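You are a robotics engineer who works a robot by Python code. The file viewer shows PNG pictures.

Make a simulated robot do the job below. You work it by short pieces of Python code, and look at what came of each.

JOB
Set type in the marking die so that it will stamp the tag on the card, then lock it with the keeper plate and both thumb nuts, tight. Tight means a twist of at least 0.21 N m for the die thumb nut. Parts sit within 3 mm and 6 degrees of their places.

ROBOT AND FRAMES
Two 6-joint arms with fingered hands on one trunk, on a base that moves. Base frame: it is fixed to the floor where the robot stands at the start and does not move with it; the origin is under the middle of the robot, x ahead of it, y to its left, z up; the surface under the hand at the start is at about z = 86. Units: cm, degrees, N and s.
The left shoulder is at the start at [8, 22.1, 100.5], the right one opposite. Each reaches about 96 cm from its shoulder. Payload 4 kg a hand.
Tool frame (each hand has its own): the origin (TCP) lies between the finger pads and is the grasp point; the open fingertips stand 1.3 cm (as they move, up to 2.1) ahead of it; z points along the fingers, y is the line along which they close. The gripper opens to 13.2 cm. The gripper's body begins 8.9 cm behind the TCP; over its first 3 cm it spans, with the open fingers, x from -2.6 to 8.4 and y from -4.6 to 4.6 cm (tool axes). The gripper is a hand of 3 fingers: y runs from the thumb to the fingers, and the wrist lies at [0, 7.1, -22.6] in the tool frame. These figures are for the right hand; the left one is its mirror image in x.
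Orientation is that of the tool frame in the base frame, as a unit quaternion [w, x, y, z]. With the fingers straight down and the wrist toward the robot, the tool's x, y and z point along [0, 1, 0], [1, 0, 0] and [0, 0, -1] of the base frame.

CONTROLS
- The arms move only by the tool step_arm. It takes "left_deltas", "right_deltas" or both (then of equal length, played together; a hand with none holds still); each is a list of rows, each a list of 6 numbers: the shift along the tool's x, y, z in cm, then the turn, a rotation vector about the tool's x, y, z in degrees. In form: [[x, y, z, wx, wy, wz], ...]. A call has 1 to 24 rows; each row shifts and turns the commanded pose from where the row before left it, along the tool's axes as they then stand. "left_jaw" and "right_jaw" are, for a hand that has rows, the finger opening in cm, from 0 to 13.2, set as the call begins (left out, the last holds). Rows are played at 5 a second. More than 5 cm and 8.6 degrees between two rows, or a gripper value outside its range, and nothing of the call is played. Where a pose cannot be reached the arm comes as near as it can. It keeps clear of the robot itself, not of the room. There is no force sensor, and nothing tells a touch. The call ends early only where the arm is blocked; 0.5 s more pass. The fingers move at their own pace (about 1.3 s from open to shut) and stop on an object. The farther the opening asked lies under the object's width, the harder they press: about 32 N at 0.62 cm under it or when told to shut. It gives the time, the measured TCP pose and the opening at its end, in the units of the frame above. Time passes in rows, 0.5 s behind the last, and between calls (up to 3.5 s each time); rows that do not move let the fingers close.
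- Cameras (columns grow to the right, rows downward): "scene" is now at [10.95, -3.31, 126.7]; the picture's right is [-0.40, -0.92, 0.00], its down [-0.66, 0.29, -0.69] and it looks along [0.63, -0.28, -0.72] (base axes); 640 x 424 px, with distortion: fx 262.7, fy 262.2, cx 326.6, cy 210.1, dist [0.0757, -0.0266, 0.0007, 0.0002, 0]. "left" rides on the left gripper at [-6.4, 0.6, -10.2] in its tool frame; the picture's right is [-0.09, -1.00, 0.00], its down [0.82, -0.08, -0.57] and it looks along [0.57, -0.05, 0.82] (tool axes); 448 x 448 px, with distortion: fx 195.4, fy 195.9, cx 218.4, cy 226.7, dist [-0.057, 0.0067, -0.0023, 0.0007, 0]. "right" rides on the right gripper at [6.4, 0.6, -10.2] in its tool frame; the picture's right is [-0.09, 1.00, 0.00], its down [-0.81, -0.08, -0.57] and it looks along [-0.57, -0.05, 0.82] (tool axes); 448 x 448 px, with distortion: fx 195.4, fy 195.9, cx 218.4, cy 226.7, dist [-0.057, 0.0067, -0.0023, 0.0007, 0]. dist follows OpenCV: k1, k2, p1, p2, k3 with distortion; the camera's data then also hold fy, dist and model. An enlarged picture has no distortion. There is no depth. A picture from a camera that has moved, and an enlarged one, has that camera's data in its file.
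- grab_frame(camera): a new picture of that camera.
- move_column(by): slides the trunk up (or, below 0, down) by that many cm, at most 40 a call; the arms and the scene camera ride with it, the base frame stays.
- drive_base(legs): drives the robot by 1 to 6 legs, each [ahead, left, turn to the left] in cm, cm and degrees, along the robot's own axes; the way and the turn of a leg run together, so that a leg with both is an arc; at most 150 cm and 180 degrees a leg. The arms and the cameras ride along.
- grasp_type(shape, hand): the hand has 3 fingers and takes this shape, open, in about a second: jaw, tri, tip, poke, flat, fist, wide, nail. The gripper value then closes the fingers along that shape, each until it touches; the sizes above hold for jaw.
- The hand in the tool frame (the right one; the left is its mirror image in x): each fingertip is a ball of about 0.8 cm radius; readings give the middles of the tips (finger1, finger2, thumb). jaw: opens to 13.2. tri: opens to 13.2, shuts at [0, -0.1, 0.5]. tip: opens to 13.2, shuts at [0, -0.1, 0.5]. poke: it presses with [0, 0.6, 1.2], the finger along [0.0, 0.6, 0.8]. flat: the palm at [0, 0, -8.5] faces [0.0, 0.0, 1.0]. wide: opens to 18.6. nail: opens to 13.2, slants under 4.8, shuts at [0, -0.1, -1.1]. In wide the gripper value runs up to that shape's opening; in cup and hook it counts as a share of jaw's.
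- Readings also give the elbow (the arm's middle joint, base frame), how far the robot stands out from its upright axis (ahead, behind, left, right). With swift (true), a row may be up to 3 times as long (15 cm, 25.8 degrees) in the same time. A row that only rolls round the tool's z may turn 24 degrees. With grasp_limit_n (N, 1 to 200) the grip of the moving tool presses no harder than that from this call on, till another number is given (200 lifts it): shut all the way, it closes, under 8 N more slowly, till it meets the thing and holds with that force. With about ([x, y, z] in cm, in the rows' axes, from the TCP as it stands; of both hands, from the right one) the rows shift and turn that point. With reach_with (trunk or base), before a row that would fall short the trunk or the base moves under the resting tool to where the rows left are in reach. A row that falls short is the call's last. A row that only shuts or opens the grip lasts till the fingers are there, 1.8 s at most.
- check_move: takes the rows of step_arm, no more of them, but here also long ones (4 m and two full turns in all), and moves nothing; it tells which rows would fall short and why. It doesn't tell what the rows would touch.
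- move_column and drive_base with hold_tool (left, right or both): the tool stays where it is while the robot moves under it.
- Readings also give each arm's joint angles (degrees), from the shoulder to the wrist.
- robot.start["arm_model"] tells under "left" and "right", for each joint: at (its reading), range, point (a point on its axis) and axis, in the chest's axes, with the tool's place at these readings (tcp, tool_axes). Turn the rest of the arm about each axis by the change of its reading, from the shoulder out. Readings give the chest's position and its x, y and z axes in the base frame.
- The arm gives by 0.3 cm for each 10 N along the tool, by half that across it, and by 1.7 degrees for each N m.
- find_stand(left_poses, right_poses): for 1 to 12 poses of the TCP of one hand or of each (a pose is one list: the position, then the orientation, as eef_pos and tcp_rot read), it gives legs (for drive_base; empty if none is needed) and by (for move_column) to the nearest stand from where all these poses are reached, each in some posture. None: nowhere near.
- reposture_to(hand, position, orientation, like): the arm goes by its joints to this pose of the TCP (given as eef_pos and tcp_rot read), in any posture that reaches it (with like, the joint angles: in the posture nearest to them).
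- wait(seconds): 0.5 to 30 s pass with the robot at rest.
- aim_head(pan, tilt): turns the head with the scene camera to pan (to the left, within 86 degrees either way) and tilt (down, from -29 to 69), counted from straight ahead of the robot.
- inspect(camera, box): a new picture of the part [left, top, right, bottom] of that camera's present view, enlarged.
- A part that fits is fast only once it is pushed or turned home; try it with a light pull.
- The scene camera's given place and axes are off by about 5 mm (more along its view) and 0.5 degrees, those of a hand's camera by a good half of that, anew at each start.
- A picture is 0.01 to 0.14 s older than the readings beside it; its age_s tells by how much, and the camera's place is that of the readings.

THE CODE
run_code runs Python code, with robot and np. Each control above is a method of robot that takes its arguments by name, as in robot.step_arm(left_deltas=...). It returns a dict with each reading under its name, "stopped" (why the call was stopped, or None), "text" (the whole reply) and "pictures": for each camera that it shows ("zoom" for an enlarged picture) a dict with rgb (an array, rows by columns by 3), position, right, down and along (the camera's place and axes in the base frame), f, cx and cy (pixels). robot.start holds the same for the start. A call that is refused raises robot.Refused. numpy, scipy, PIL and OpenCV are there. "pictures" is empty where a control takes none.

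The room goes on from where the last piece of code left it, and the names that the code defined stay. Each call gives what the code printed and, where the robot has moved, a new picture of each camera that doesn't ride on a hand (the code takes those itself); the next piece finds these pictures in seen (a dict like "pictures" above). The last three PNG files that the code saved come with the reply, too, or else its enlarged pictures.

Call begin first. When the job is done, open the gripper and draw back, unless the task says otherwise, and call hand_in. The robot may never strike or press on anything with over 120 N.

Request:
begin()

```text
The code runs in /workdir/runs/start0.
clock: 0.0
left_eef_pos: [59.0, 9.17, 44.4]
left_tcp_rot: [0.213, 0.685, 0.685, 0.127]
left_finger_gap: 13.19
left_shape: jaw
left_fingertips: [[-1.23, 7.42, 0.54], [1.17, 7.41, 0.54], [0.0, -7.48, 0.35]]
left_joint angles: [-12.3, 14.8, 0.0, 85.6, 9.4, -110.6, 12.4]
left_elbow: [20.9, 19.44, 65.4]
right_eef_pos: [27.73, -19.68, 108.12]
right_tcp_rot: [-0.001, 0.707, 0.707, 0.0]
right_finger_gap: 13.18
right_shape: jaw
right_fingertips: [[1.15, 7.41, 0.52], [-1.17, 7.42, 0.53], [0.15, -7.55, 0.41]]
right_joint angles: [-5.2, 80.8, 0.0, 124.5, -3.7, 114.8, 2.4]
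right_elbow: [45.62, -18.54, 98.42]
trunk travel left (down, up): [-25.8, 58.2]
robot x, y, heading: [-0.1, -0.05, 0.0]
stands out: [66.9, 29.0, 30.6, 29.9]
chest position: [0.38, 0.01, 100.5]
chest axes: [[1.0, 0.0, -0.0028], [0.0, 1.0, 0.0001], [0.0028, -0.0001, 1.0]]
head pan, tilt: [-23.4, 46.2]
at 0 s; pictures: scene
```

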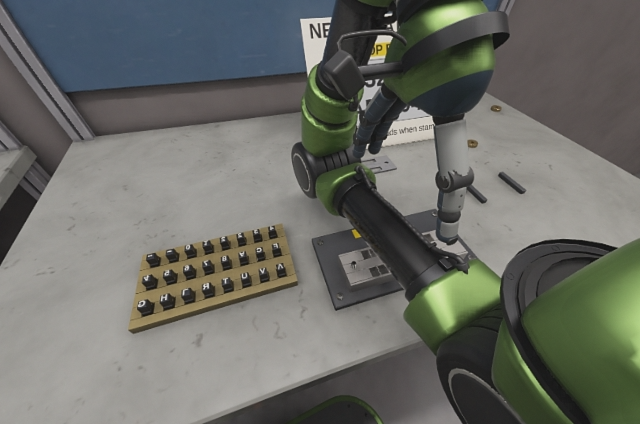

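```python
import json
from PIL import Image
print({k:(v if k not in('pictures','text') else None) for k,v in robot.start.items()})
r=robot.grab_frame(camera="right")
p=r['pictures']['right']
print({k:v for k,v in p.items() if k!='rgb'})
Image.fromarray(p['rgb']).resize((896,896),Image.LANCZOS).save('r.png')
r=robot.inspect(camera="scene",box=[110,200,330,350])
p=r['pictures']['zoom']
print({k:v for k,v in p.items() if k!='rgb'},p['rgb'].shape)
Image.fromarray(p['rgb']).save('z.png')
```

```text
{'stopped': None, 'text': None, 'clock': 0.0, 'left_eef_pos': [59.0, 9.17, 44.4], 'left_tcp_rot': [0.213, 0.685, 0.685, 0.127], 'left_finger_gap': 13.19, 'left_shape': 'jaw', 'left_fingertips': [[-1.23, 7.42, 0.54], [1.17, 7.41, 0.54], [0.0, -7.48, 0.35]], 'left_joint angles': [-12.3, 14.8, 0.0, 85.6, 9.4, -110.6, 12.4], 'left_elbow': [20.9, 19.44, 65.4], 'right_eef_pos': [27.73, -19.68, 108.12], 'right_tcp_rot': [-0.001, 0.707, 0.707, 0.0], 'right_finger_gap': 13.18, 'right_shape': 'jaw', 'right_fingertips': [[1.15, 7.41, 0.52], [-1.17, 7.42, 0.53], [0.15, -7.55, 0.41]], 'right_joint angles': [-5.2, 80.8, 0.0, 124.5, -3.7, 114.8, 2.4], 'right_elbow': [45.62, -18.54, 98.42], 'trunk travel left (down, up)': [-25.8, 58.2], 'robot x, y, heading': [-0.1, -0.05, 0.0], 'stands out': [66.9, 29.0, 30.6, 29.9], 'chest position': [0.38, 0.01, 100.5], 'chest axes': [[1.0, 0.0, -0.0028], [0.0, 1.0, 0.0001], [0.0028, -0.0001, 1.0]], 'head pan, tilt': [-23.4, 46.2], 'pictures': None, 'arm_model': {'left': {'at': [-12.27, 14.77, 0.0, 85.6, 9.36, -110.59, 12.38], 'range': [[-107.0, 107.0], [-66.0, 124.0], [0.0, 0.0], [2.0, 147.0], [-164.0, 164.0], [-115.0, 115.0], [-172.0, 172.0]], 'point': [[7.69, 22.1, 10.39], [7.72, 22.1, 0.03], [10.55, 21.49, -10.84], [20.74, 19.28, -35.22], [31.93, 16.85, -36.96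], [54.28, 11.99, -32.71], [52.84, 11.21, -39.51]], 'axis': [[-0.0028, 0.0001, 1.0], [-0.2124, -0.9772, -0.0005], [0.0, 0.0, 0.0], [-0.2124, -0.9772, -0.0005], [-0.9607, 0.2089, -0.1827], [-0.2387, -0.9579, 0.1594], [0.2052, 0.1107, 0.9724]], 'slides': [False, False, False, False, False, False, False], 'tcp': [58.69, 9.09, -55.75], 'tool_axes': [[0.0297, 0.9924, -0.1193], [0.8813, 0.0303, 0.4716], [0.4716, -0.1191, -0.8737]]}, 'right': {'at': [-5.18, 80.78, 0.0, 124.49, -3.67, 114.85, 2.43], 'range': [[-107.0, 107.0], [-66.0, 124.0], [0.0, 0.0], [2.0, 147.0], [-164.0, 164.0], [-115.0, 115.0], [-172.0, 172.0]], 'point': [[7.69, -22.07, 10.4], [7.72, -22.07, 0.04], [18.78, -21.07, -1.73], [45.19, -18.68, -2.12], [43.92, -18.79, 9.4], [33.98, -19.68, 30.4], [29.5, -19.68, 25.02]], 'axis': [[0.0028, -0.0001, -1.0], [0.0902, -0.9959, 0.0004], [0.0, 0.0, 0.0], [0.0902, -0.9959, 0.0004], [-0.4278, -0.0384, 0.9031], [0.0325, -0.9991, -0.0271], [-0.64, 0.0, -0.7684]], 'slides': [False, False, False, False, False, False, False], 'tcp': [26.99, -19.68, 7.81], 'tool_axes': [[0.0001, 1.0, 0.0], [1.0, -0.0001, 0.0037], [0.0037, 0.0, -1.0]]}}}
{'position': array([ 28.19, -13.34, 118.33]), 'right': array([ 0.9956, -0.0936,  0.    ]), 'down': array([-0.0766, -0.815 ,  0.5744]), 'along': array([-0.0536, -0.5718, -0.8186]), 'f': 195.4, 'cx': 218.4, 'cy': 226.7, 'fy': 195.9, 'dist': array([-0.057 ,  0.0067, -0.0023,  0.0007,  0.    ]), 'model': 'radial', 'age_s': 0.053}
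{'position': array([ 10.95,  -3.31, 126.7 ]), 'right': array([-0.3973, -0.9177,  0.001 ]), 'down': array([-0.6638,  0.2867, -0.6908]), 'along': array([ 0.6336, -0.2751, -0.7231]), 'f': 751.8, 'cx': 613.9, 'cy': 28.9, 'age_s': 0.041} (422, 640, 3)
at 0 s; pictures: r.png, z.png
```

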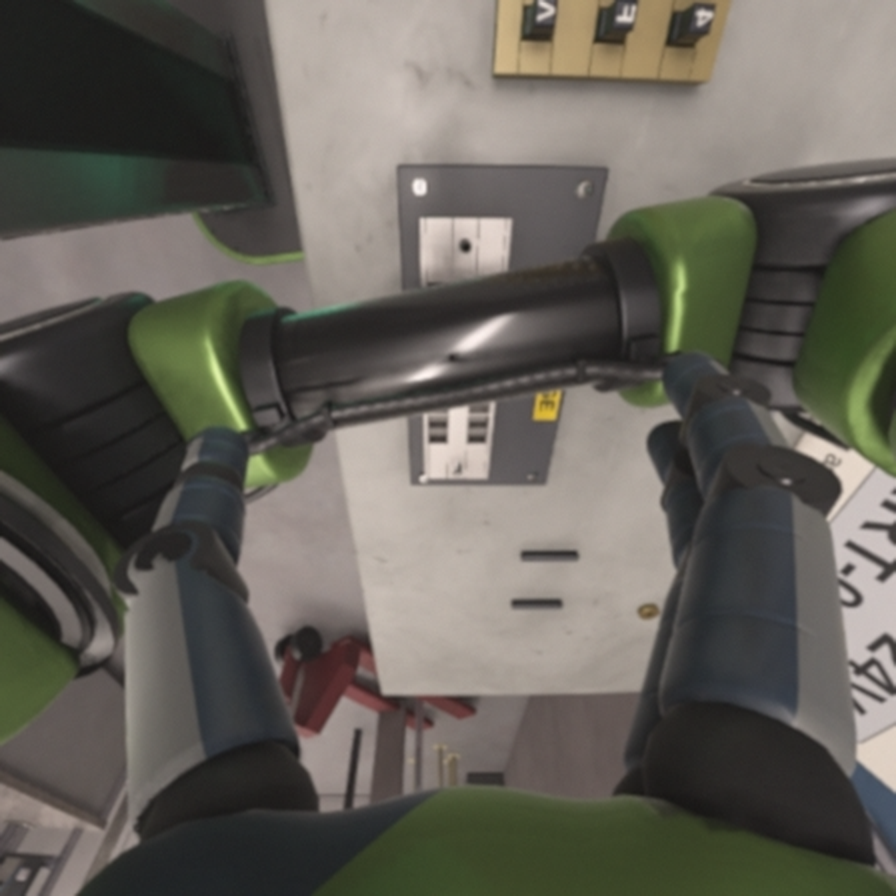

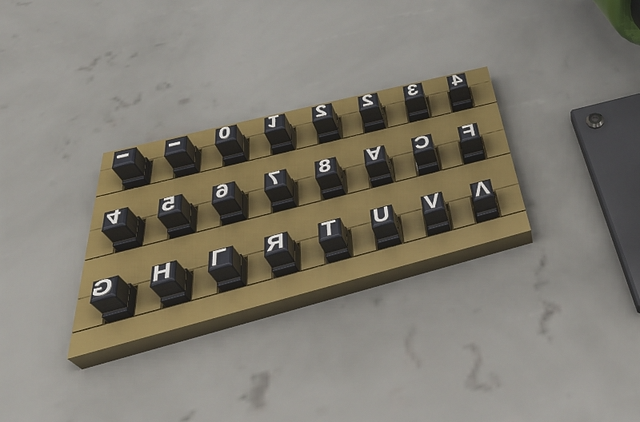

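```python
def save(p,name,scale=1):
    im=Image.fromarray(p['rgb'])
    if scale!=1: im=im.resize((int(im.width*scale),int(im.height*scale)),Image.LANCZOS)
    im.save(name)
r=robot.grab_frame(camera="left"); save(r['pictures']['left'],'l.png',1.5)
r=robot.aim_head(pan=30,tilt=50); print(r['text'])
r=robot.grab_frame(camera="scene"); save(r['pictures']['scene'],'s1.png',1.5)
r=robot.aim_head(pan=-10,tilt=25)
r=robot.grab_frame(camera="scene"); save(r['pictures']['scene'],'s2.png',1.5)
```

```text
clock: 1.6
left_eef_pos: [58.96, 9.2, 44.43]
left_tcp_rot: [0.213, 0.685, 0.685, 0.127]
left_finger_gap: 13.19
left_shape: jaw
left_fingertips: [[-1.23, 7.42, 0.54], [1.17, 7.41, 0.54], [0.0, -7.48, 0.35]]
left_joint angles: [-12.2, 14.7, 0.0, 85.7, 9.4, -110.7, 12.4]
left_elbow: [20.9, 19.44, 65.4]
right_eef_pos: [27.75, -19.65, 108.07]
right_tcp_rot: [-0.002, 0.707, 0.707, -0.001]
right_finger_gap: 13.18
right_shape: jaw
right_fingertips: [[1.15, 7.41, 0.52], [-1.17, 7.42, 0.53], [0.15, -7.55, 0.41]]
right_joint angles: [-5.2, 80.7, 0.0, 124.5, -3.7, 114.9, 2.4]
right_elbow: [45.22, -18.53, 98.1]
trunk travel left (down, up): [-25.8, 58.2]
robot x, y, heading: [-0.1, -0.05, 0.0]
stands out: [66.9, 29.0, 30.6, 29.9]
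chest position: [0.38, 0.01, 100.5]
chest axes: [[1.0, 0.0, -0.0028], [0.0, 1.0, 0.0001], [0.0028, -0.0001, 1.0]]
head pan, tilt: [30.0, 50.0]
at 3 s; pictures: scene, l.png, s1.png, s2.png
```

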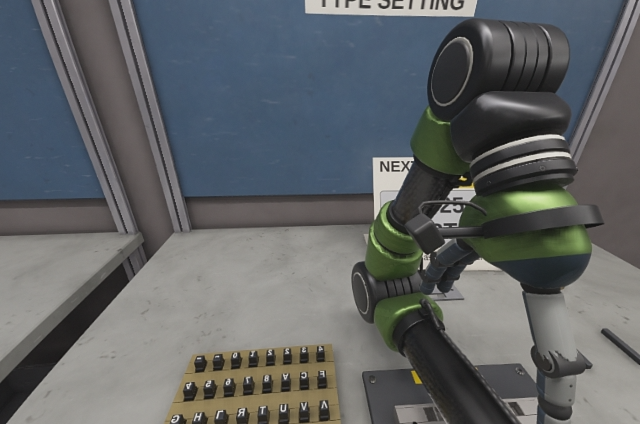

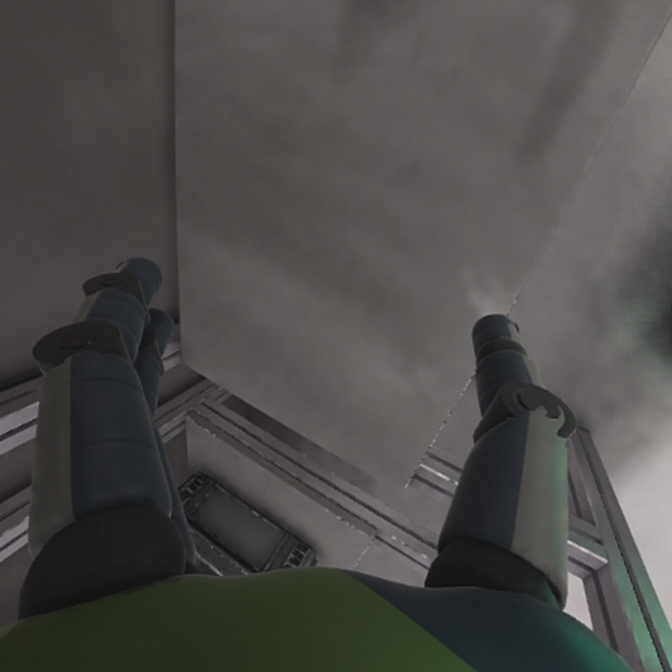

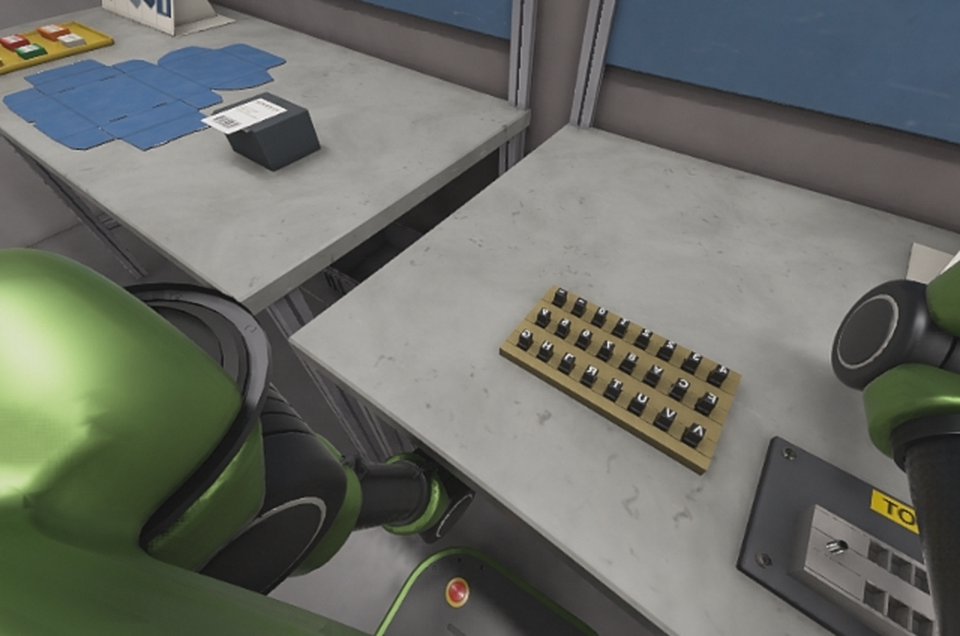

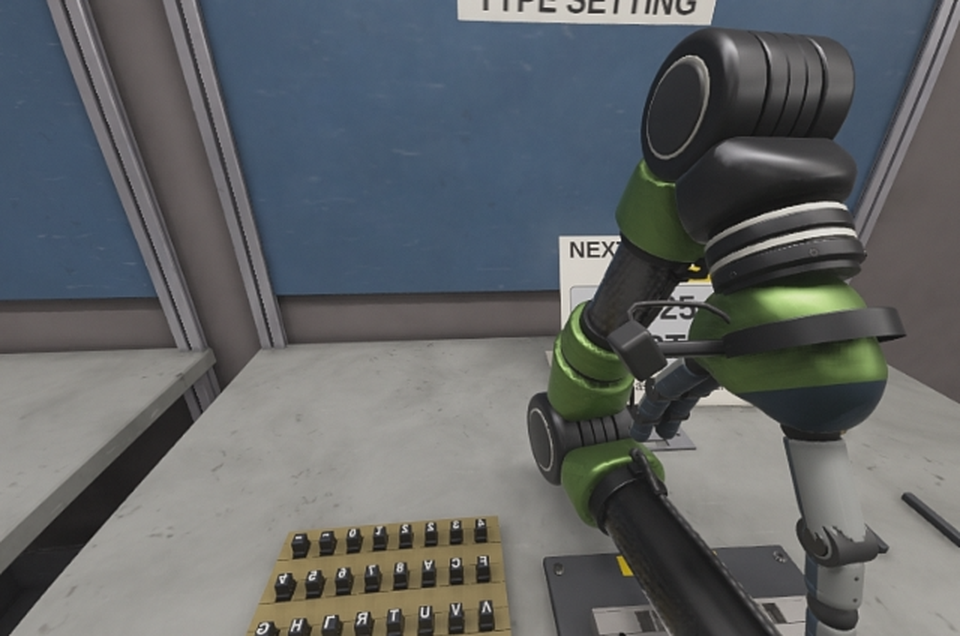

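```python
import cv2
from scipy.spatial.transform import Rotation as Rot
np.set_printoptions(precision=2,suppress=True,linewidth=160)
def camK(p):
    K=np.array([[p['f'],0,p['cx']],[0,p.get('fy',p['f']),p['cy']],[0,0,1.]])
    d=np.array(p['dist'],float) if p.get('dist') is not None else np.zeros(5)
    R=np.array([p['right'],p['down'],p['along']],float)
    return K,d,R,np.array(p['position'],float)
def ray(p,uv):
    K,d,R,c=camK(p)
    uv=np.array(uv,float).reshape(-1,1,2)
    n=cv2.undistortPointsIter(uv,K,d,None,None,(cv2.TERM_CRITERIA_COUNT|cv2.TERM_CRITERIA_EPS,50,1e-9)).reshape(-1,2)
    v=np.c_[n,np.ones(len(n))]@R
    return c,v/np.linalg.norm(v,axis=1,keepdims=True)
def onz(p,uv,z):
    c,v=ray(p,uv)
    return c+v*((z-c[2])/v[:,2])[:,None]
def proj(p,X):
    K,d,R,c=camK(p)
    X=(np.array(X,float).reshape(-1,3)-c)@R.T
    return cv2.projectPoints(X,np.zeros(3),np.zeros(3),K,d)[0].reshape(-1,2)
def tri(obs):
    A=np.zeros((3,3));b=np.zeros(3);L=[]
    for p,uv in obs:
        c,v=ray(p,uv);v=v[0];M=np.eye(3)-np.outer(v,v);A+=M;b+=M@c;L.append((c,M))
    X=np.linalg.solve(A,b)
    return X,[float(np.linalg.norm(M@(X-c))) for c,M in L]
p0=robot.start['pictures']['scene']
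print('front edge',onz(p0,[[215,420],[420,340]],86))
print('back',onz(p0,[[72,142],[490,95]],86))
print('tray',onz(p0,[[129,330],[298,283],[282,224],[141,253]],87))
print('die base',onz(p0,[[335,308],[312,238],[436,210]],87))
print('nuts',onz(p0,[[472,143],[497,107]],86.5),'bars',onz(p0,[[478,195],[512,182]],86.5),'keeper',onz(p0,[[380,163]],86.2))
r=robot.aim_head(pan=86,tilt=35); r=robot.grab_frame(camera="scene"); sL=r['pictures']['scene']; save(sL,'s1.png',1.5)
r=robot.aim_head(pan=-86,tilt=35); r=robot.grab_frame(camera="scene"); sR=r['pictures']['scene']; save(sR,'s2.png',1.5)
r=robot.aim_head(pan=0,tilt=60)
```

```text
front edge [[ 20.25   7.04  86.  ]
 [ 17.68 -20.83  86.  ]]
back [[ 96.96  33.82  86.  ]
 [ 75.2  -93.47  86.  ]]
tray [[35.28 16.56 87.  ]
 [32.38 -7.51 87.  ]
 [45.74 -8.77 87.  ]
 [49.11 15.72 87.  ]]
die base [[ 26.2  -11.35  87.  ]
 [ 40.11 -12.96  87.  ]
 [ 36.81 -39.19  87.  ]]
nuts [[ 53.73 -64.97  86.5 ]
 [ 66.72 -87.4   86.5 ]] bars [[ 37.25 -50.89  86.5 ]
 [ 37.58 -61.02  86.5 ]] keeper [[ 56.35 -37.9   86.2 ]]
at 10 s; pictures: scene, s1.png, s2.png
```

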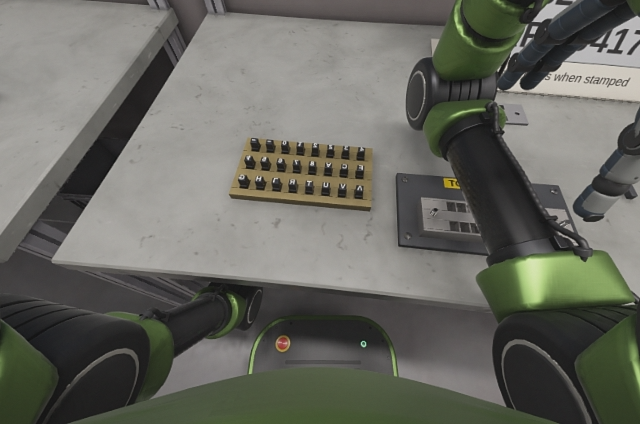

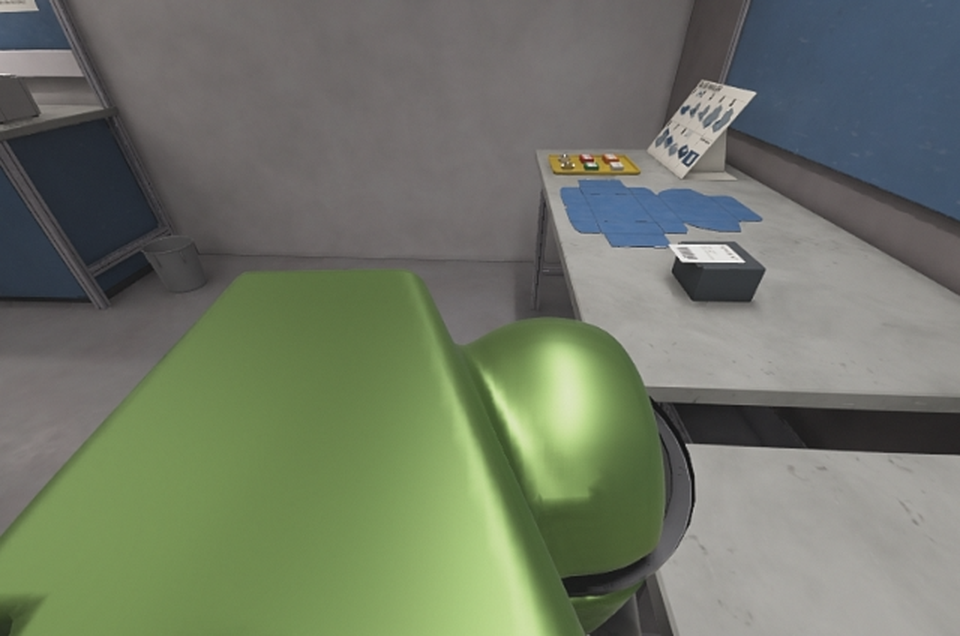

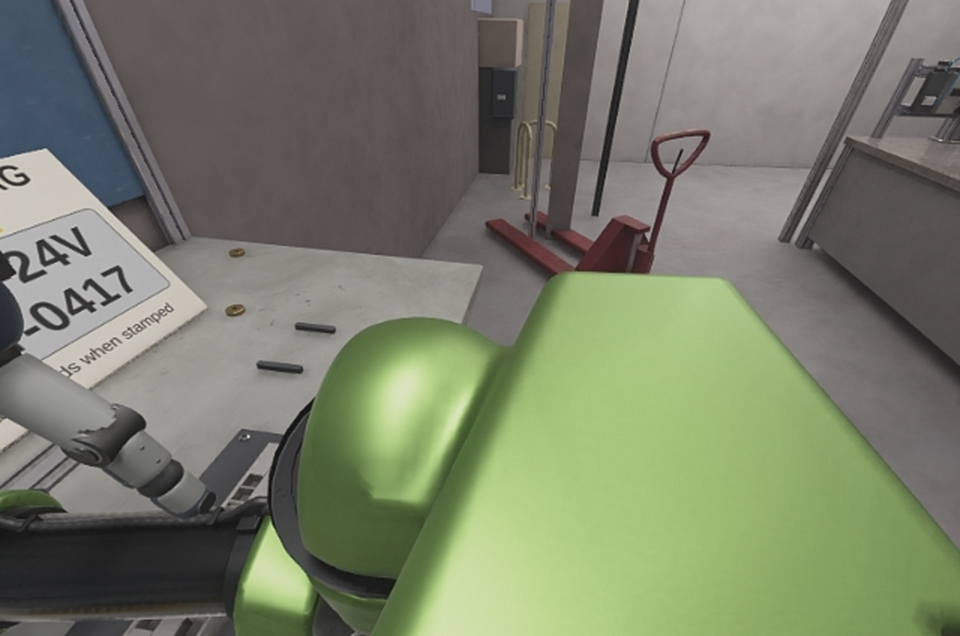

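```python
print('behind R',onz(sR,[[790/1.5,243/1.5],[959/1.5,375/1.5]],0))
print('behind L',onz(sL,[[103/1.5,308/1.5],[0,297/1.5],[185/1.5,290/1.5]],0))
AM=robot.start['arm_model']
def fk_chest(hand,q):
    m=AM[hand]; R=np.eye(3); t=np.zeros(3); pts=[];axs=[]
    for i in range(7):
        a=np.array(m['axis'][i]);p=np.array(m['point'][i])
        pts.append(R@p+t); axs.append(R@a)
        if np.linalg.norm(a)<0.5: continue
        Ri=Rot.from_rotvec(a/np.linalg.norm(a)*np.radians(q[i]-m['at'][i])).as_matrix()
        t=t+R@(p-Ri@p); R=R@Ri
    T=np.array(m['tool_axes']).T
    return R@np.array(m['tcp'])+t, R@T, np.array(pts), np.array(axs)
def q2R(q): return Rot.from_quat([q[1],q[2],q[3],q[0]]).as_matrix()
def R2q(R):
    x,y,z,w=Rot.from_matrix(R).as_quat(); return [float(w),float(x),float(y),float(z)]
S=r
for h in ('left','right'):
    p,R,pts,axs=fk_chest(h,S[h+'_joint angles'])
    C=np.array(S['chest axes']).T
    print(h,C@p+S['chest position'],S[h+'_eef_pos']); print(C@R); print(q2R(S[h+'_tcp_rot']))
    p,R,pts,axs=fk_chest(h,[0,0,0,0,0,0,0]); print(p);print(R);print(pts);print(axs)
print(robot.check_move(right_deltas=[[0,0,-10,0,0,0]])['text'])
```

```text
behind R [[-197.8  -301.36    0.  ]
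 [-196.76 -161.05    0.  ]]
behind L [[-199.09  215.07    0.  ]
 [-265.32  231.53    0.  ]
 [-165.68  232.14    0.  ]]
left [58.85  9.17 44.58] [58.96, 9.2, 44.43]
[[ 0.03  0.88  0.47]
 [ 0.99  0.03 -0.12]
 [-0.12  0.47 -0.88]]
[[ 0.03  0.88  0.47]
 [ 0.99  0.03 -0.12]
 [-0.12  0.47 -0.88]]
[ 17.06  22.08 -93.46]
[[-0.    0.76  0.64]
 [ 1.    0.   -0.  ]
 [-0.    0.64 -0.76]]
[[  7.69  22.1   10.39]
 [  7.72  22.1    0.03]
 [  7.75  22.1  -11.22]
 [ 11.62  22.09 -37.45]
 [  7.84  22.09 -48.4 ]
 [  7.91  22.09 -71.67]
 [  7.92  22.08 -78.66]]
[[-0.  0.  1.]
 [ 0. -1.  0.]
 [ 0.  0.  0.]
 [ 0. -1.  0.]
 [-0.  0.  1.]
 [ 0. -1.  0.]
 [-0.  0.  1.]]
right [ 27.37 -19.65 108.24] [27.72, -19.66, 108.13]
[[-0.  1.  0.]
 [ 1.  0.  0.]
 [ 0.  0. -1.]]
[[ 0.  1. -0.]
 [ 1.  0.  0.]
 [ 0. -0. -1.]]
[ 17.06 -22.09 -93.46]
[[ 0.    0.76  0.64]
 [ 1.   -0.   -0.  ]
 [-0.    0.64 -0.76]]
[[  7.69 -22.07  10.4 ]
 [  7.72 -22.07   0.04]
 [  7.75 -22.07 -11.21]
 [ 11.62 -22.08 -37.44]
 [  7.85 -22.08 -48.4 ]
 [  7.91 -22.08 -71.66]
 [  7.93 -22.08 -78.66]]
[[ 0. -0. -1.]
 [-0. -1.  0.]
 [ 0.  0.  0.]
 [-0. -1.  0.]
 [ 0. -0. -1.]
 [-0. -1.  0.]
 [ 0. -0. -1.]]
right hand would fall short: row 1 (row 1: joint 5 at its end (1 is at the shoulder); short by 3.0 cm and 0.0 degrees; the last pose is in reach with the trunk moved by 5.0 cm; with reach_with the robot looks for a place from which the rows are in reach)
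right fingertips at the last pose, as now bent (base frame): [[34.9, -18.5, 117.7], [34.9, -20.9, 117.7], [20.0, -19.7, 117.8]]
at 10 s; pictures: scene
```

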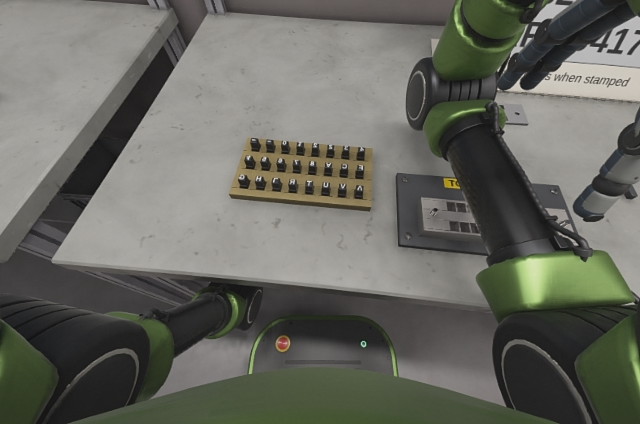

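```python
ST={}
def upd(r):
    for k,v in r.items():
        if k not in('pictures','text'): ST[k]=v
    if r.get('stopped'): print('STOPPED:',r['stopped'])
    return r
upd(S)
def pose(h): return np.array(ST[h+'_eef_pos'],float), q2R(ST[h+'_tcp_rot'])
def rows_between(p0,R0,p1,R1,step=4.0,dstep=7.0,nmin=1):
    rv=Rot.from_matrix(R0.T@R1).as_rotvec()
    n=int(max(nmin,np.ceil(np.linalg.norm(p1-p0)/step-1e-9),np.ceil(np.degrees(np.linalg.norm(rv))/dstep-1e-9)))
    rows=[];R=R0.copy()
    for i in range(n):
        rows.append([float(x) for x in np.r_[R.T@(p1-p0)/n,np.degrees(rv)/n]])
        R=R@Rot.from_rotvec(rv/n).as_matrix()
    return rows
def play(h,rows,jaw=None,**kw):
    r=None
    for i in range(0,len(rows),24):
        a={h+'_deltas':rows[i:i+24]}
        if jaw is not None: a[h+'_jaw']=float(jaw)
        r=upd(robot.step_arm(**a,**kw))
        if r.get('stopped'): break
    return r
def goto(h,p1=None,R1=None,step=4.0,dstep=7.0,jaw=None,**kw):
    p0,R0=pose(h)
    if p1 is None:p1=p0
    if R1 is None:R1=R0
    return play(h,rows_between(p0,R0,np.array(p1,float),R1,step,dstep),jaw,**kw)
def show(h):
    p,R=pose(h); print(h,p,'q',np.array(ST[h+'_joint angles']),'gap',ST[h+'_finger_gap'],'elbow',ST[h+'_elbow'])
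p,R=pose('left')
r=goto('left',p+[-3,0,-7]); print(r['text'])
r=upd(robot.move_column(by=5)); show('left');show('right')
r=upd(robot.drive_base(legs=[[-55,0,0]])); print(r['text'])
r=upd(robot.aim_head(pan=-15,tilt=40))
```

```text
clock: 11.8
left_eef_pos: [55.82, 9.05, 37.55]
left_tcp_rot: [0.213, 0.685, 0.685, 0.127]
left_finger_gap: 13.19
left_shape: jaw
left_fingertips: [[-1.23, 7.42, 0.54], [1.17, 7.41, 0.54], [0.0, -7.48, 0.35]]
left_joint angles: [-13.1, 10.2, 0.0, 80.1, 9.1, -100.7, 11.6]
left_elbow: [18.32, 19.62, 64.16]
right_eef_pos: [27.72, -19.66, 108.13]
right_tcp_rot: [-0.002, 0.707, 0.707, -0.001]
right_finger_gap: 13.18
right_shape: jaw
right_fingertips: [[1.15, 7.41, 0.52], [-1.17, 7.42, 0.53], [0.15, -7.55, 0.41]]
right_joint angles: [-5.2, 80.8, 0.0, 124.4, -3.7, 114.8, 2.4]
right_elbow: [45.47, -18.68, 98.28]
left joints allow a turn about the tool's z of: [180.0, -150.0]
trunk travel left (down, up): [-25.8, 58.2]
robot x, y, heading: [-0.1, -0.05, 0.0]
stands out: [63.8, 29.0, 30.7, 29.9]
chest position: [0.37, 0.01, 100.5]
chest axes: [[1.0, 0.0, -0.0027], [0.0, 1.0, 0.0001], [0.0027, -0.0001, 1.0]]
head pan, tilt: [0.0, 60.1]
left [56.    9.04 42.44] q [ -13.2   10.2    0.    80.3    9.1 -100.8   11.7] gap 13.19 elbow [18.22, 19.74, 68.96]
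right [ 27.57 -19.73 113.12] q [ -5.1  80.9   0.  124.4  -3.6 114.8   2.4] gap 13.18 elbow [45.49, -18.63, 103.07]
clock: 16.0
left_eef_pos: [1.61, 9.3, 42.54]
left_tcp_rot: [0.213, 0.682, 0.688, 0.128]
left_finger_gap: 13.19
left_shape: jaw
left_fingertips: [[-1.23, 7.42, 0.54], [1.17, 7.41, 0.54], [0.0, -7.48, 0.35]]
left_joint angles: [-13.1, 10.3, 0.0, 80.0, 9.1, -100.7, 11.6]
left_elbow: [-36.16, 19.56, 69.11]
right_eef_pos: [-26.4, -19.74, 113.19]
right_tcp_rot: [-0.001, 0.705, 0.709, -0.001]
right_finger_gap: 13.18
right_shape: jaw
right_fingertips: [[1.15, 7.41, 0.52], [-1.17, 7.42, 0.53], [0.15, -7.55, 0.41]]
right_joint angles: [-5.1, 80.7, 0.0, 124.2, -3.6, 115.1, 2.4]
right_elbow: [-8.57, -19.06, 103.12]
trunk travel left (down, up): [-30.7, 53.3]
robot x, y, heading: [-54.39, -0.12, 0.4]
stands out: [63.8, 29.0, 30.7, 29.9]
chest position: [-54.15, -0.22, 105.46]
chest axes: [[1.0, 0.0052, -0.0007], [-0.0052, 1.0, 0.0001], [0.0007, -0.0001, 1.0]]
head pan, tilt: [0.0, 60.1]
at 17 s; pictures: scene
```

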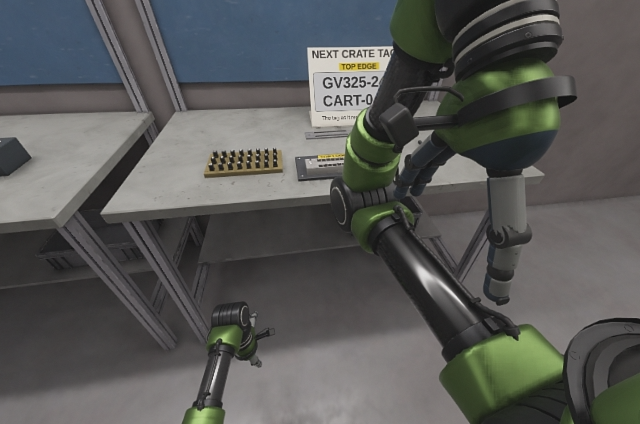

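```python
r=upd(robot.move_column(by=38)); show('left');show('right'); print(ST['chest position'],ST['trunk travel left (down, up)'])
from scipy.optimize import least_squares
def Rdown(yaw):
    # fingers straight down; tool y points along base azimuth yaw (deg)
    a=np.radians(yaw); y=np.array([np.cos(a),np.sin(a),0]); z=np.array([0,0,-1.]); x=np.cross(y,z)
    return np.array([x,y,z]).T
IDX=[0,1,3,4,5,6]
def ik(h,p,R,q0=None,cp=None,C=None,tries=1):
    cp=np.array(ST['chest position']) if cp is None else np.array(cp)
    C=np.array(ST['chest axes']).T if C is None else C
    pc=C.T@(np.array(p)-cp); Rc=C.T@R
    rg=np.array(AM[h]['range'])[IDX]
    sols=[]
    rng=np.random.default_rng(0)
    for t in range(tries):
        x0=np.array(q0)[IDX] if (t==0 and q0 is not None) else rg[:,0]+rng.random(6)*(rg[:,1]-rg[:,0])
        x0=np.clip(x0,rg[:,0]+.01,rg[:,1]-.01)
        def f(x):
            q=np.zeros(7);q[IDX]=x
            pp,RR,_,_=fk_chest(h,q)
            return np.r_[pp-pc,20*Rot.from_matrix(RR.T@Rc).as_rotvec()]
        s=least_squares(f,x0,bounds=(rg[:,0],rg[:,1]),max_nfev=60)
        if s.cost<0.01:
            q=np.zeros(7);q[IDX]=s.x
            if not any(np.abs(q-o).max()<2 for o in sols): sols.append(q)
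    return sols
for yaw in (0,45,90,135,180,225,270,315):
    ss=ik('right',[40,-15,-54],Rdown(yaw),cp=[0,0,0],C=np.eye(3),tries=12)
    print(yaw,[ (s.round(0).tolist(), fk_chest('right',s)[2][3].round(0).tolist()) for s in ss])
r=upd(robot.aim_head(pan=-15,tilt=40))
```

```text
left [ 1.55  9.19 80.45] q [ -13.2   10.     0.    80.9    9.1 -101.2   11.8] gap 13.19 elbow [-36.61, 19.74, 106.96]
right [-26.41 -19.68 151.03] q [ -5.1  81.2   0.  124.1  -3.7 114.7   2.4] gap 13.18 elbow [-8.79, -18.62, 141.35]
[-53.73, -0.2, 143.18] [-68.7, 15.3]
0 []
45 []
90 []
135 [([-24.0, -12.0, 0.0, 118.0, -37.0, -90.0, -116.0], [4.0, -24.0, -37.0]), ([-24.0, -12.0, 0.0, 118.0, 143.0, 90.0, 64.0], [4.0, -24.0, -37.0])]
180 [([-16.0, -18.0, 0.0, 123.0, -11.0, -67.0, -163.0], [0.0, -24.0, -37.0])]
225 [([-4.0, -16.0, 0.0, 122.0, -154.0, 75.0, -40.0], [1.0, -23.0, -37.0]), ([-4.0, -16.0, 0.0, 122.0, 26.0, -75.0, 139.0], [1.0, -23.0, -37.0])]
270 [([-0.0, -8.0, 0.0, 115.0, -139.0, 103.0, -79.0], [6.0, -22.0, -38.0]), ([0.0, -8.0, 0.0, 115.0, 41.0, -103.0, 101.0], [6.0, -22.0, -38.0])]
315 []
at 23 s; pictures: scene
```

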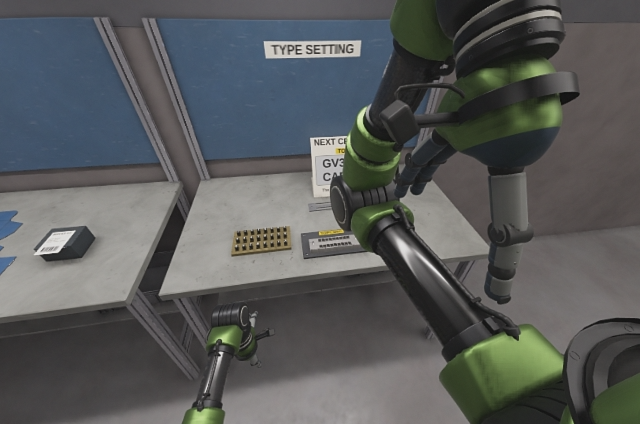

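```python
r=upd(robot.move_column(by=12)); cp=np.array(ST['chest position']); print(cp)
for dz in (-54,-62,-68):
  for X in (30,40,50):
    ok=[]
    for yaw in range(0,360,30):
        ss=ik('right',[X,-22,dz],Rdown(yaw),q0=[0,0,0,90,0,-70,(-yaw+180)%360-180],cp=[0,0,0],C=np.eye(3),tries=3)
        ok.append(yaw if ss else None)
    print(dz,X,ok)
pR=cp+[40,-35,-42]; pL=cp+[35,35,-42]
print(ik('right',pR,Rdown(130),tries=10)); print(ik('left',pL,Rdown(-130),tries=10))
```

```text
[-53.8   -0.22 155.34]
-54 30 [None, None, None, 90, 120, 150, None, 210, 240, 270, None, None]
-54 40 [None, None, None, 90, 120, 150, None, 210, 240, 270, None, None]
-54 50 [None, None, None, 90, 120, 150, None, 210, 240, 270, None, None]
-62 30 [None, None, None, 90, 120, 150, None, 210, 240, 270, None, None]
-62 40 [None, None, None, 90, 120, 150, None, 210, 240, 270, None, None]
-62 50 [None, None, 60, 90, 120, 150, None, 210, 240, 270, 300, None]
-68 30 [None, None, 60, 90, 120, 150, None, 210, 240, 270, 300, None]
-68 40 [None, None, 60, 90, 120, 150, None, 210, 240, 270, 300, None]
-68 50 [None, 30, 60, 90, 120, 150, None, 210, 240, 270, 300, 330]
[array([  15.58,   -6.61,    0.  ,  134.95,  -21.51,  -93.46, -153.42]), array([ 15.58,  -6.61,   0.  , 134.92, 158.49,  93.46,  26.59])]
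[array([  17.78,  -13.99,    0.  ,  141.58,  -19.87,  -92.  , -155.21]), array([ 17.75, -14.  ,   0.  , 141.58, 160.11,  91.99,  24.81])]
at 26 s; pictures: scene
```

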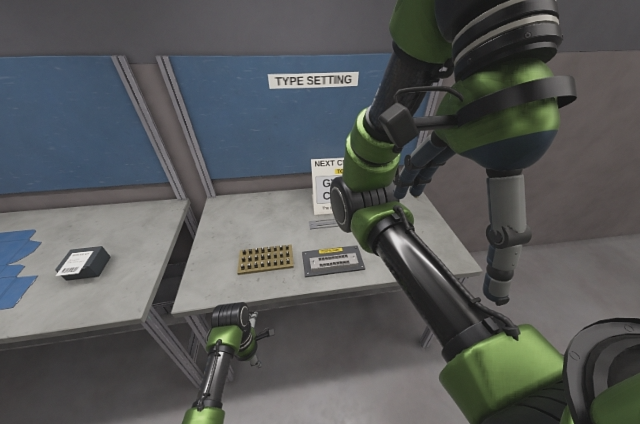

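```python
pR=cp+[42,-35,-42]; pL=cp+[38,38,-42]
try:
    r=upd(robot.reposture_to(hand='right',position=pR.tolist(),orientation=R2q(Rdown(130)),like=[15,-6,0,134,-21,-93,-153])); show('right')
except robot.Refused as e: print('R',e)
try:
    r=upd(robot.reposture_to(hand='left',position=pL.tolist(),orientation=R2q(Rdown(-130)),like=[17,-14,0,141,-20,-92,-155])); show('left')
except robot.Refused as e: print('L',e)
print(r['text'])
```

```text
right [-11.73 -35.28 113.36] q [  14.7   -3.8    0.   132.1  -22.   -93.6 -152.7] gap 13.18 elbow [-44.8, -22.42, 117.91]
left [-15.86  37.8  113.34] q [  21.6   -7.9    0.   136.2  -17.7  -91.5 -158.4] gap 13.19 elbow [-47.69, 21.49, 117.66]
clock: 38.0
left_eef_pos: [-15.86, 37.8, 113.34]
left_tcp_rot: [-0.003, 0.939, -0.343, 0.0]
left_finger_gap: 13.19
left_shape: jaw
left_fingertips: [[-1.23, 7.42, 0.54], [1.17, 7.41, 0.54], [0.0, -7.48, 0.35]]
left_joint angles: [21.6, -7.9, 0.0, 136.2, -17.7, -91.5, -158.4]
left_elbow: [-47.69, 21.49, 117.66]
right_eef_pos: [-11.71, -35.23, 113.48]
right_tcp_rot: [0.0, -0.343, 0.939, 0.0]
right_finger_gap: 13.18
right_shape: jaw
right_fingertips: [[1.15, 7.41, 0.52], [-1.17, 7.42, 0.53], [0.15, -7.55, 0.41]]
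right_joint angles: [14.7, -3.7, 0.0, 132.1, -22.0, -93.6, -152.7]
right_elbow: [-44.89, -22.54, 117.53]
trunk travel left (down, up): [-80.7, 3.3]
robot x, y, heading: [-54.43, -0.12, 0.4]
stands out: [48.5, 29.0, 45.0, 42.5]
chest position: [-54.01, -0.18, 155.28]
chest axes: [[1.0, 0.0052, -0.0014], [-0.0052, 1.0, 0.0], [0.0014, 0.0, 1.0]]
head pan, tilt: [-15.1, 40.0]
at 38 s; pictures: scene
```

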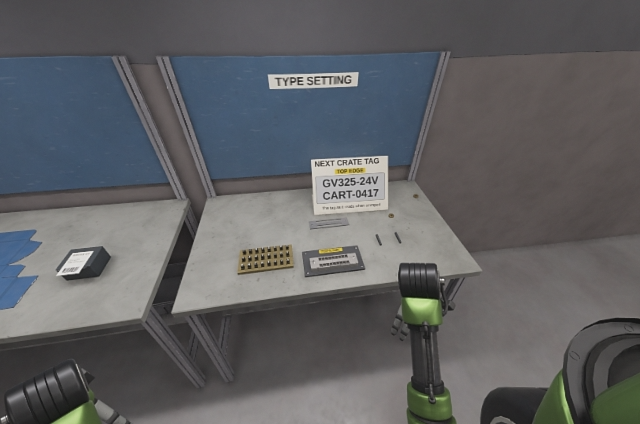

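```python
r=upd(robot.drive_base(legs=[[42,-5,0]])); show('right'); print(ST['robot x, y, heading'])
r=upd(robot.aim_head(pan=-20,tilt=55))
r=robot.grab_frame(camera="scene"); sA=r['pictures']['scene']
def zoom(cam,box,name=None):
    r=robot.inspect(camera=cam,box=[int(round(b)) for b in box]); p=r['pictures']['zoom']
    if name: save(p,name)
    return p
def zoom_at(cam,X,half,name=None,p=None):
    if p is None: p=robot.grab_frame(camera=cam)['pictures'][cam]
    u,v=proj(p,X)[0]; H,W=p['rgb'].shape[:2]
    hx=half*W/H; hy=half
    u=np.clip(u,hx,W-hx); v=np.clip(v,hy,H-hy)
    return zoom(cam,[u-hx,v-hy,u+hx,v+hy],name)
zc=zoom_at('scene',[65,-42,95],60,'z1.png',sA)
zd=zoom_at('scene',[32,-25,88],40,'z2.png',sA)
zt=zoom_at('scene',[41,4,88],40,'z3.png',sA)
```

```text
right [ 30.28 -39.71 113.5 ] q [  14.8   -3.9    0.   132.2  -22.   -93.6 -152.8] gap 13.18 elbow [-2.61, -27.0, 117.72]
[-11.91, -4.79, 0.9]
at 42 s; pictures: scene, z1.png, z2.png, z3.png
```

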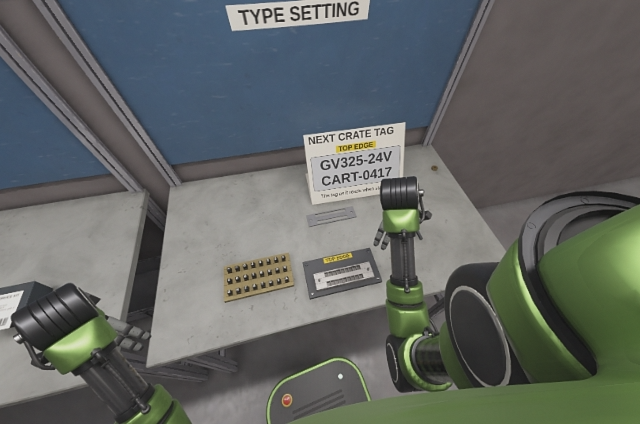

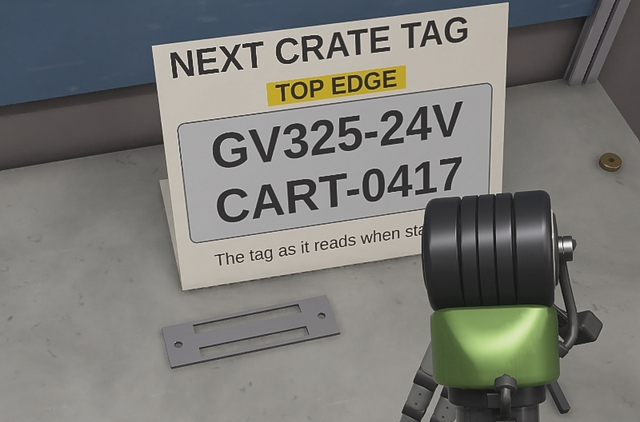

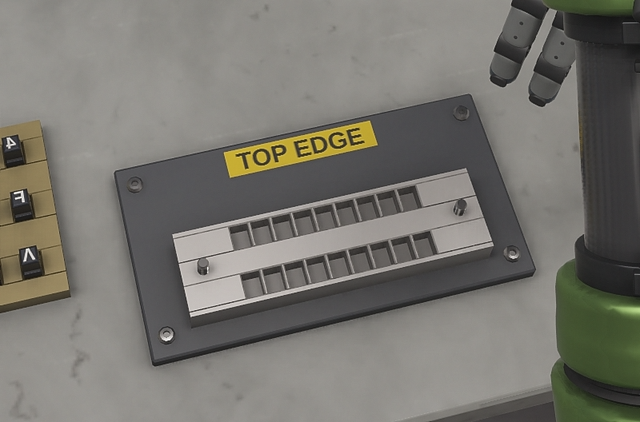

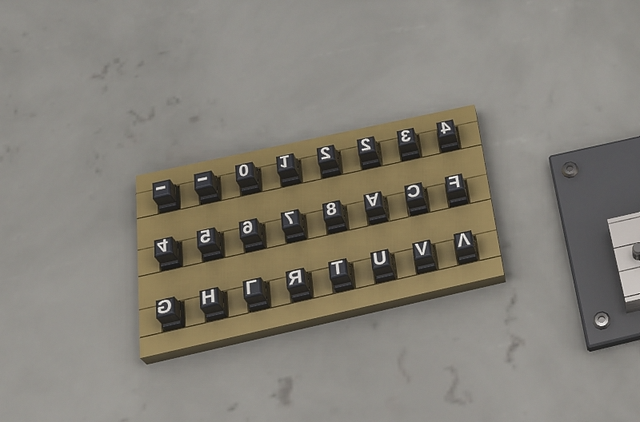

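```python
ims=[]
for sh in ('tip','tri','nail','jaw'):
    r=upd(robot.grasp_type(shape=sh,hand='right'))
    print(sh,ST['right_finger_gap'],ST['right_fingertips'])
    for j in (4,2.5,1.2):
        r=upd(robot.step_arm(right_deltas=[[0]*6],right_jaw=j))
        print('  ',j,ST['right_finger_gap'],ST['right_fingertips'],ST['right_eef_pos'])
    ims.append(robot.grab_frame(camera='right')['pictures']['right']['rgb'])
Image.fromarray(np.vstack([np.hstack(ims[:2]),np.hstack(ims[2:])])).save('r.png')
```

```text
tip 13.18 [[1.15, 7.41, 0.52], [-1.17, 7.42, 0.53], [0.15, -7.55, 0.41]]
   4 3.97 [[1.17, 2.87, 0.49], [-1.28, 2.78, 0.48], [-0.02, -2.94, 0.39]] [30.51, -39.74, 113.35]
   2.5 2.48 [[1.17, 2.01, 0.45], [-1.21, 1.99, 0.52], [0.03, -2.02, 0.31]] [30.52, -39.77, 113.31]
   1.2 1.16 [[1.18, 1.23, 0.51], [-1.08, 1.2, 0.49], [-0.01, -1.26, 0.31]] [30.52, -39.77, 113.31]
tri 13.17 [[1.17, 7.24, 0.51], [-1.24, 7.17, 0.58], [0.07, -7.34, 0.51]]
   4 3.73 [[1.24, 2.68, 0.5], [-1.15, 2.67, 0.53], [0.06, -2.71, 0.39]] [30.52, -39.77, 113.31]
   2.5 2.31 [[1.13, 1.92, 0.47], [-1.26, 1.85, 0.56], [-0.03, -2.02, 0.41]] [30.52, -39.77, 113.31]
   1.2 1.18 [[1.23, 1.45, 0.52], [-1.26, 1.41, 0.49], [-0.04, -1.55, 0.33]] [30.52, -39.77, 113.31]
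nail 13.07 [[1.17, 7.19, 0.63], [-1.19, 7.18, 0.64], [-0.01, -7.3, 0.48]]
   4 4.14 [[1.21, 2.91, -1.01], [-1.24, 2.91, -0.98], [-0.02, -3.03, -1.17]] [30.52, -39.77, 113.31]
   2.5 2.36 [[1.19, 1.89, -1.12], [-1.22, 1.94, -1.05], [0.05, -2.04, -1.25]] [30.52, -39.77, 113.31]
   1.2 1.02 [[1.25, 1.17, -1.23], [-1.29, 1.14, -1.16], [0.02, -1.21, -1.4]] [30.52, -39.77, 113.31]
jaw 13.14 [[1.27, 7.19, 0.56], [-1.2, 7.2, 0.59], [-0.08, -7.38, 0.43]]
   4 3.91 [[1.24, 2.78, 0.4], [-1.21, 2.75, 0.52], [-0.04, -2.86, 0.42]] [30.52, -39.77, 113.31]
   2.5 2.33 [[1.28, 1.84, 0.56], [-1.23, 1.86, 0.44], [0.01, -1.97, 0.36]] [30.52, -39.77, 113.31]
   1.2 1.1 [[1.18, 1.2, 0.58], [-1.21, 1.14, 0.6], [0.03, -1.3, 0.33]] [30.52, -39.77, 113.31]
at 64 s; pictures: scene, r.png
```

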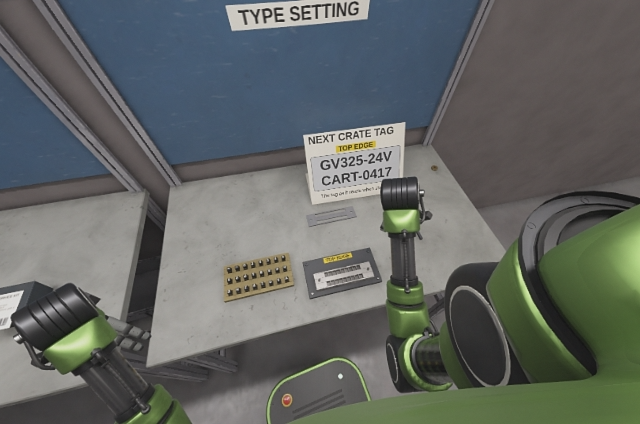

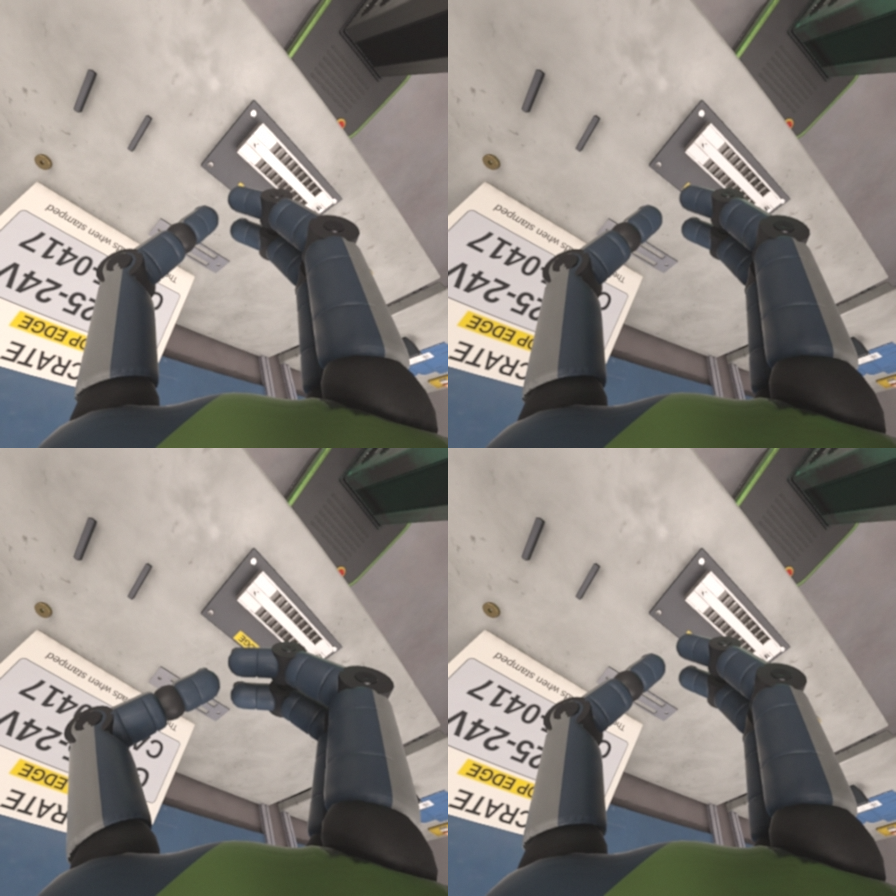

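```python
def snap(cam='right'):
    r=robot.grab_frame(camera=cam); p=r['pictures'][cam]; 
    upd({k:v for k,v in r.items() if k!='stopped'})
    if cam!='scene': p['tcp']=pose(cam)
    return p
r=upd(robot.step_arm(right_deltas=[[0]*6],right_jaw=13))
r=goto('right',[40,-2,104],Rdown(175)); show('right')
t1=snap(); save(t1,'r.png',2)
print(list(robot.grab_frame(camera='right').keys()))
```

```text
right [ 39.99  -2.04 104.03] q [ -34.2   11.1    0.    97.6  -25.   -77.2 -141.7] gap 12.9 elbow [5.38, -20.77, 119.27]
['stopped', 'text', 'taken', 'pictures']
at 69 s; pictures: scene, r.png
```

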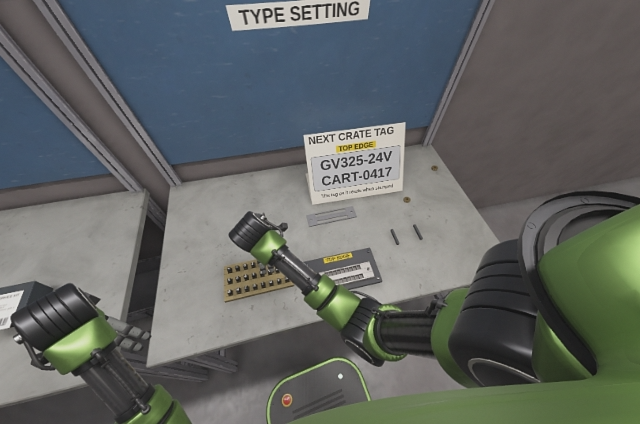

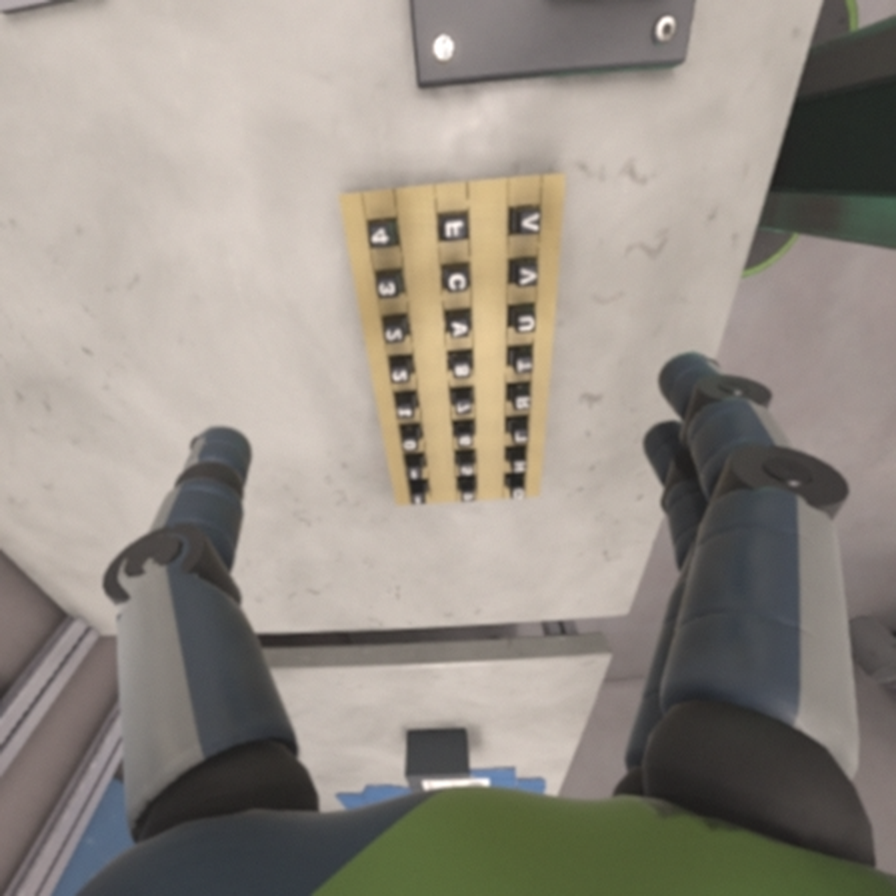

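```python
def settle(h='right'): return upd(robot.wait(seconds=0.5))
def zsnap(cam,box,name=None):
    p=zoom(cam,box,name)
    if cam!='scene': p['tcp']=pose(cam)
    return p
r=goto('right',[40,2,96],Rdown(175)); settle(); show('right')
t2=snap(); 
t2z=zsnap('right',[130,30,330,230],'z1.png'); print(t2z['rgb'].shape,t2z['f'])
t2zz=zsnap('right',[190,90,265,165],'z2.png')
r=goto('right',[40,-8,94],Rdown(175)); settle(); show('right')
t3=snap(); t3z=zsnap('right',[150,170,310,330],'z3.png')
```

```text
right [39.84  2.07 96.01] q [ -38.4   13.5    0.    80.9  -29.2  -66.3 -131.1] gap 12.9 elbow [5.9, -18.9, 119.88]
(448, 448, 3) 409.7
right [40.17 -8.14 93.76] q [ -27.2    5.     0.    88.1  -23.4  -59.8 -141.5] gap 12.9 elbow [2.73, -23.57, 118.48]
at 72 s; pictures: scene, z1.png, z2.png, z3.png
```

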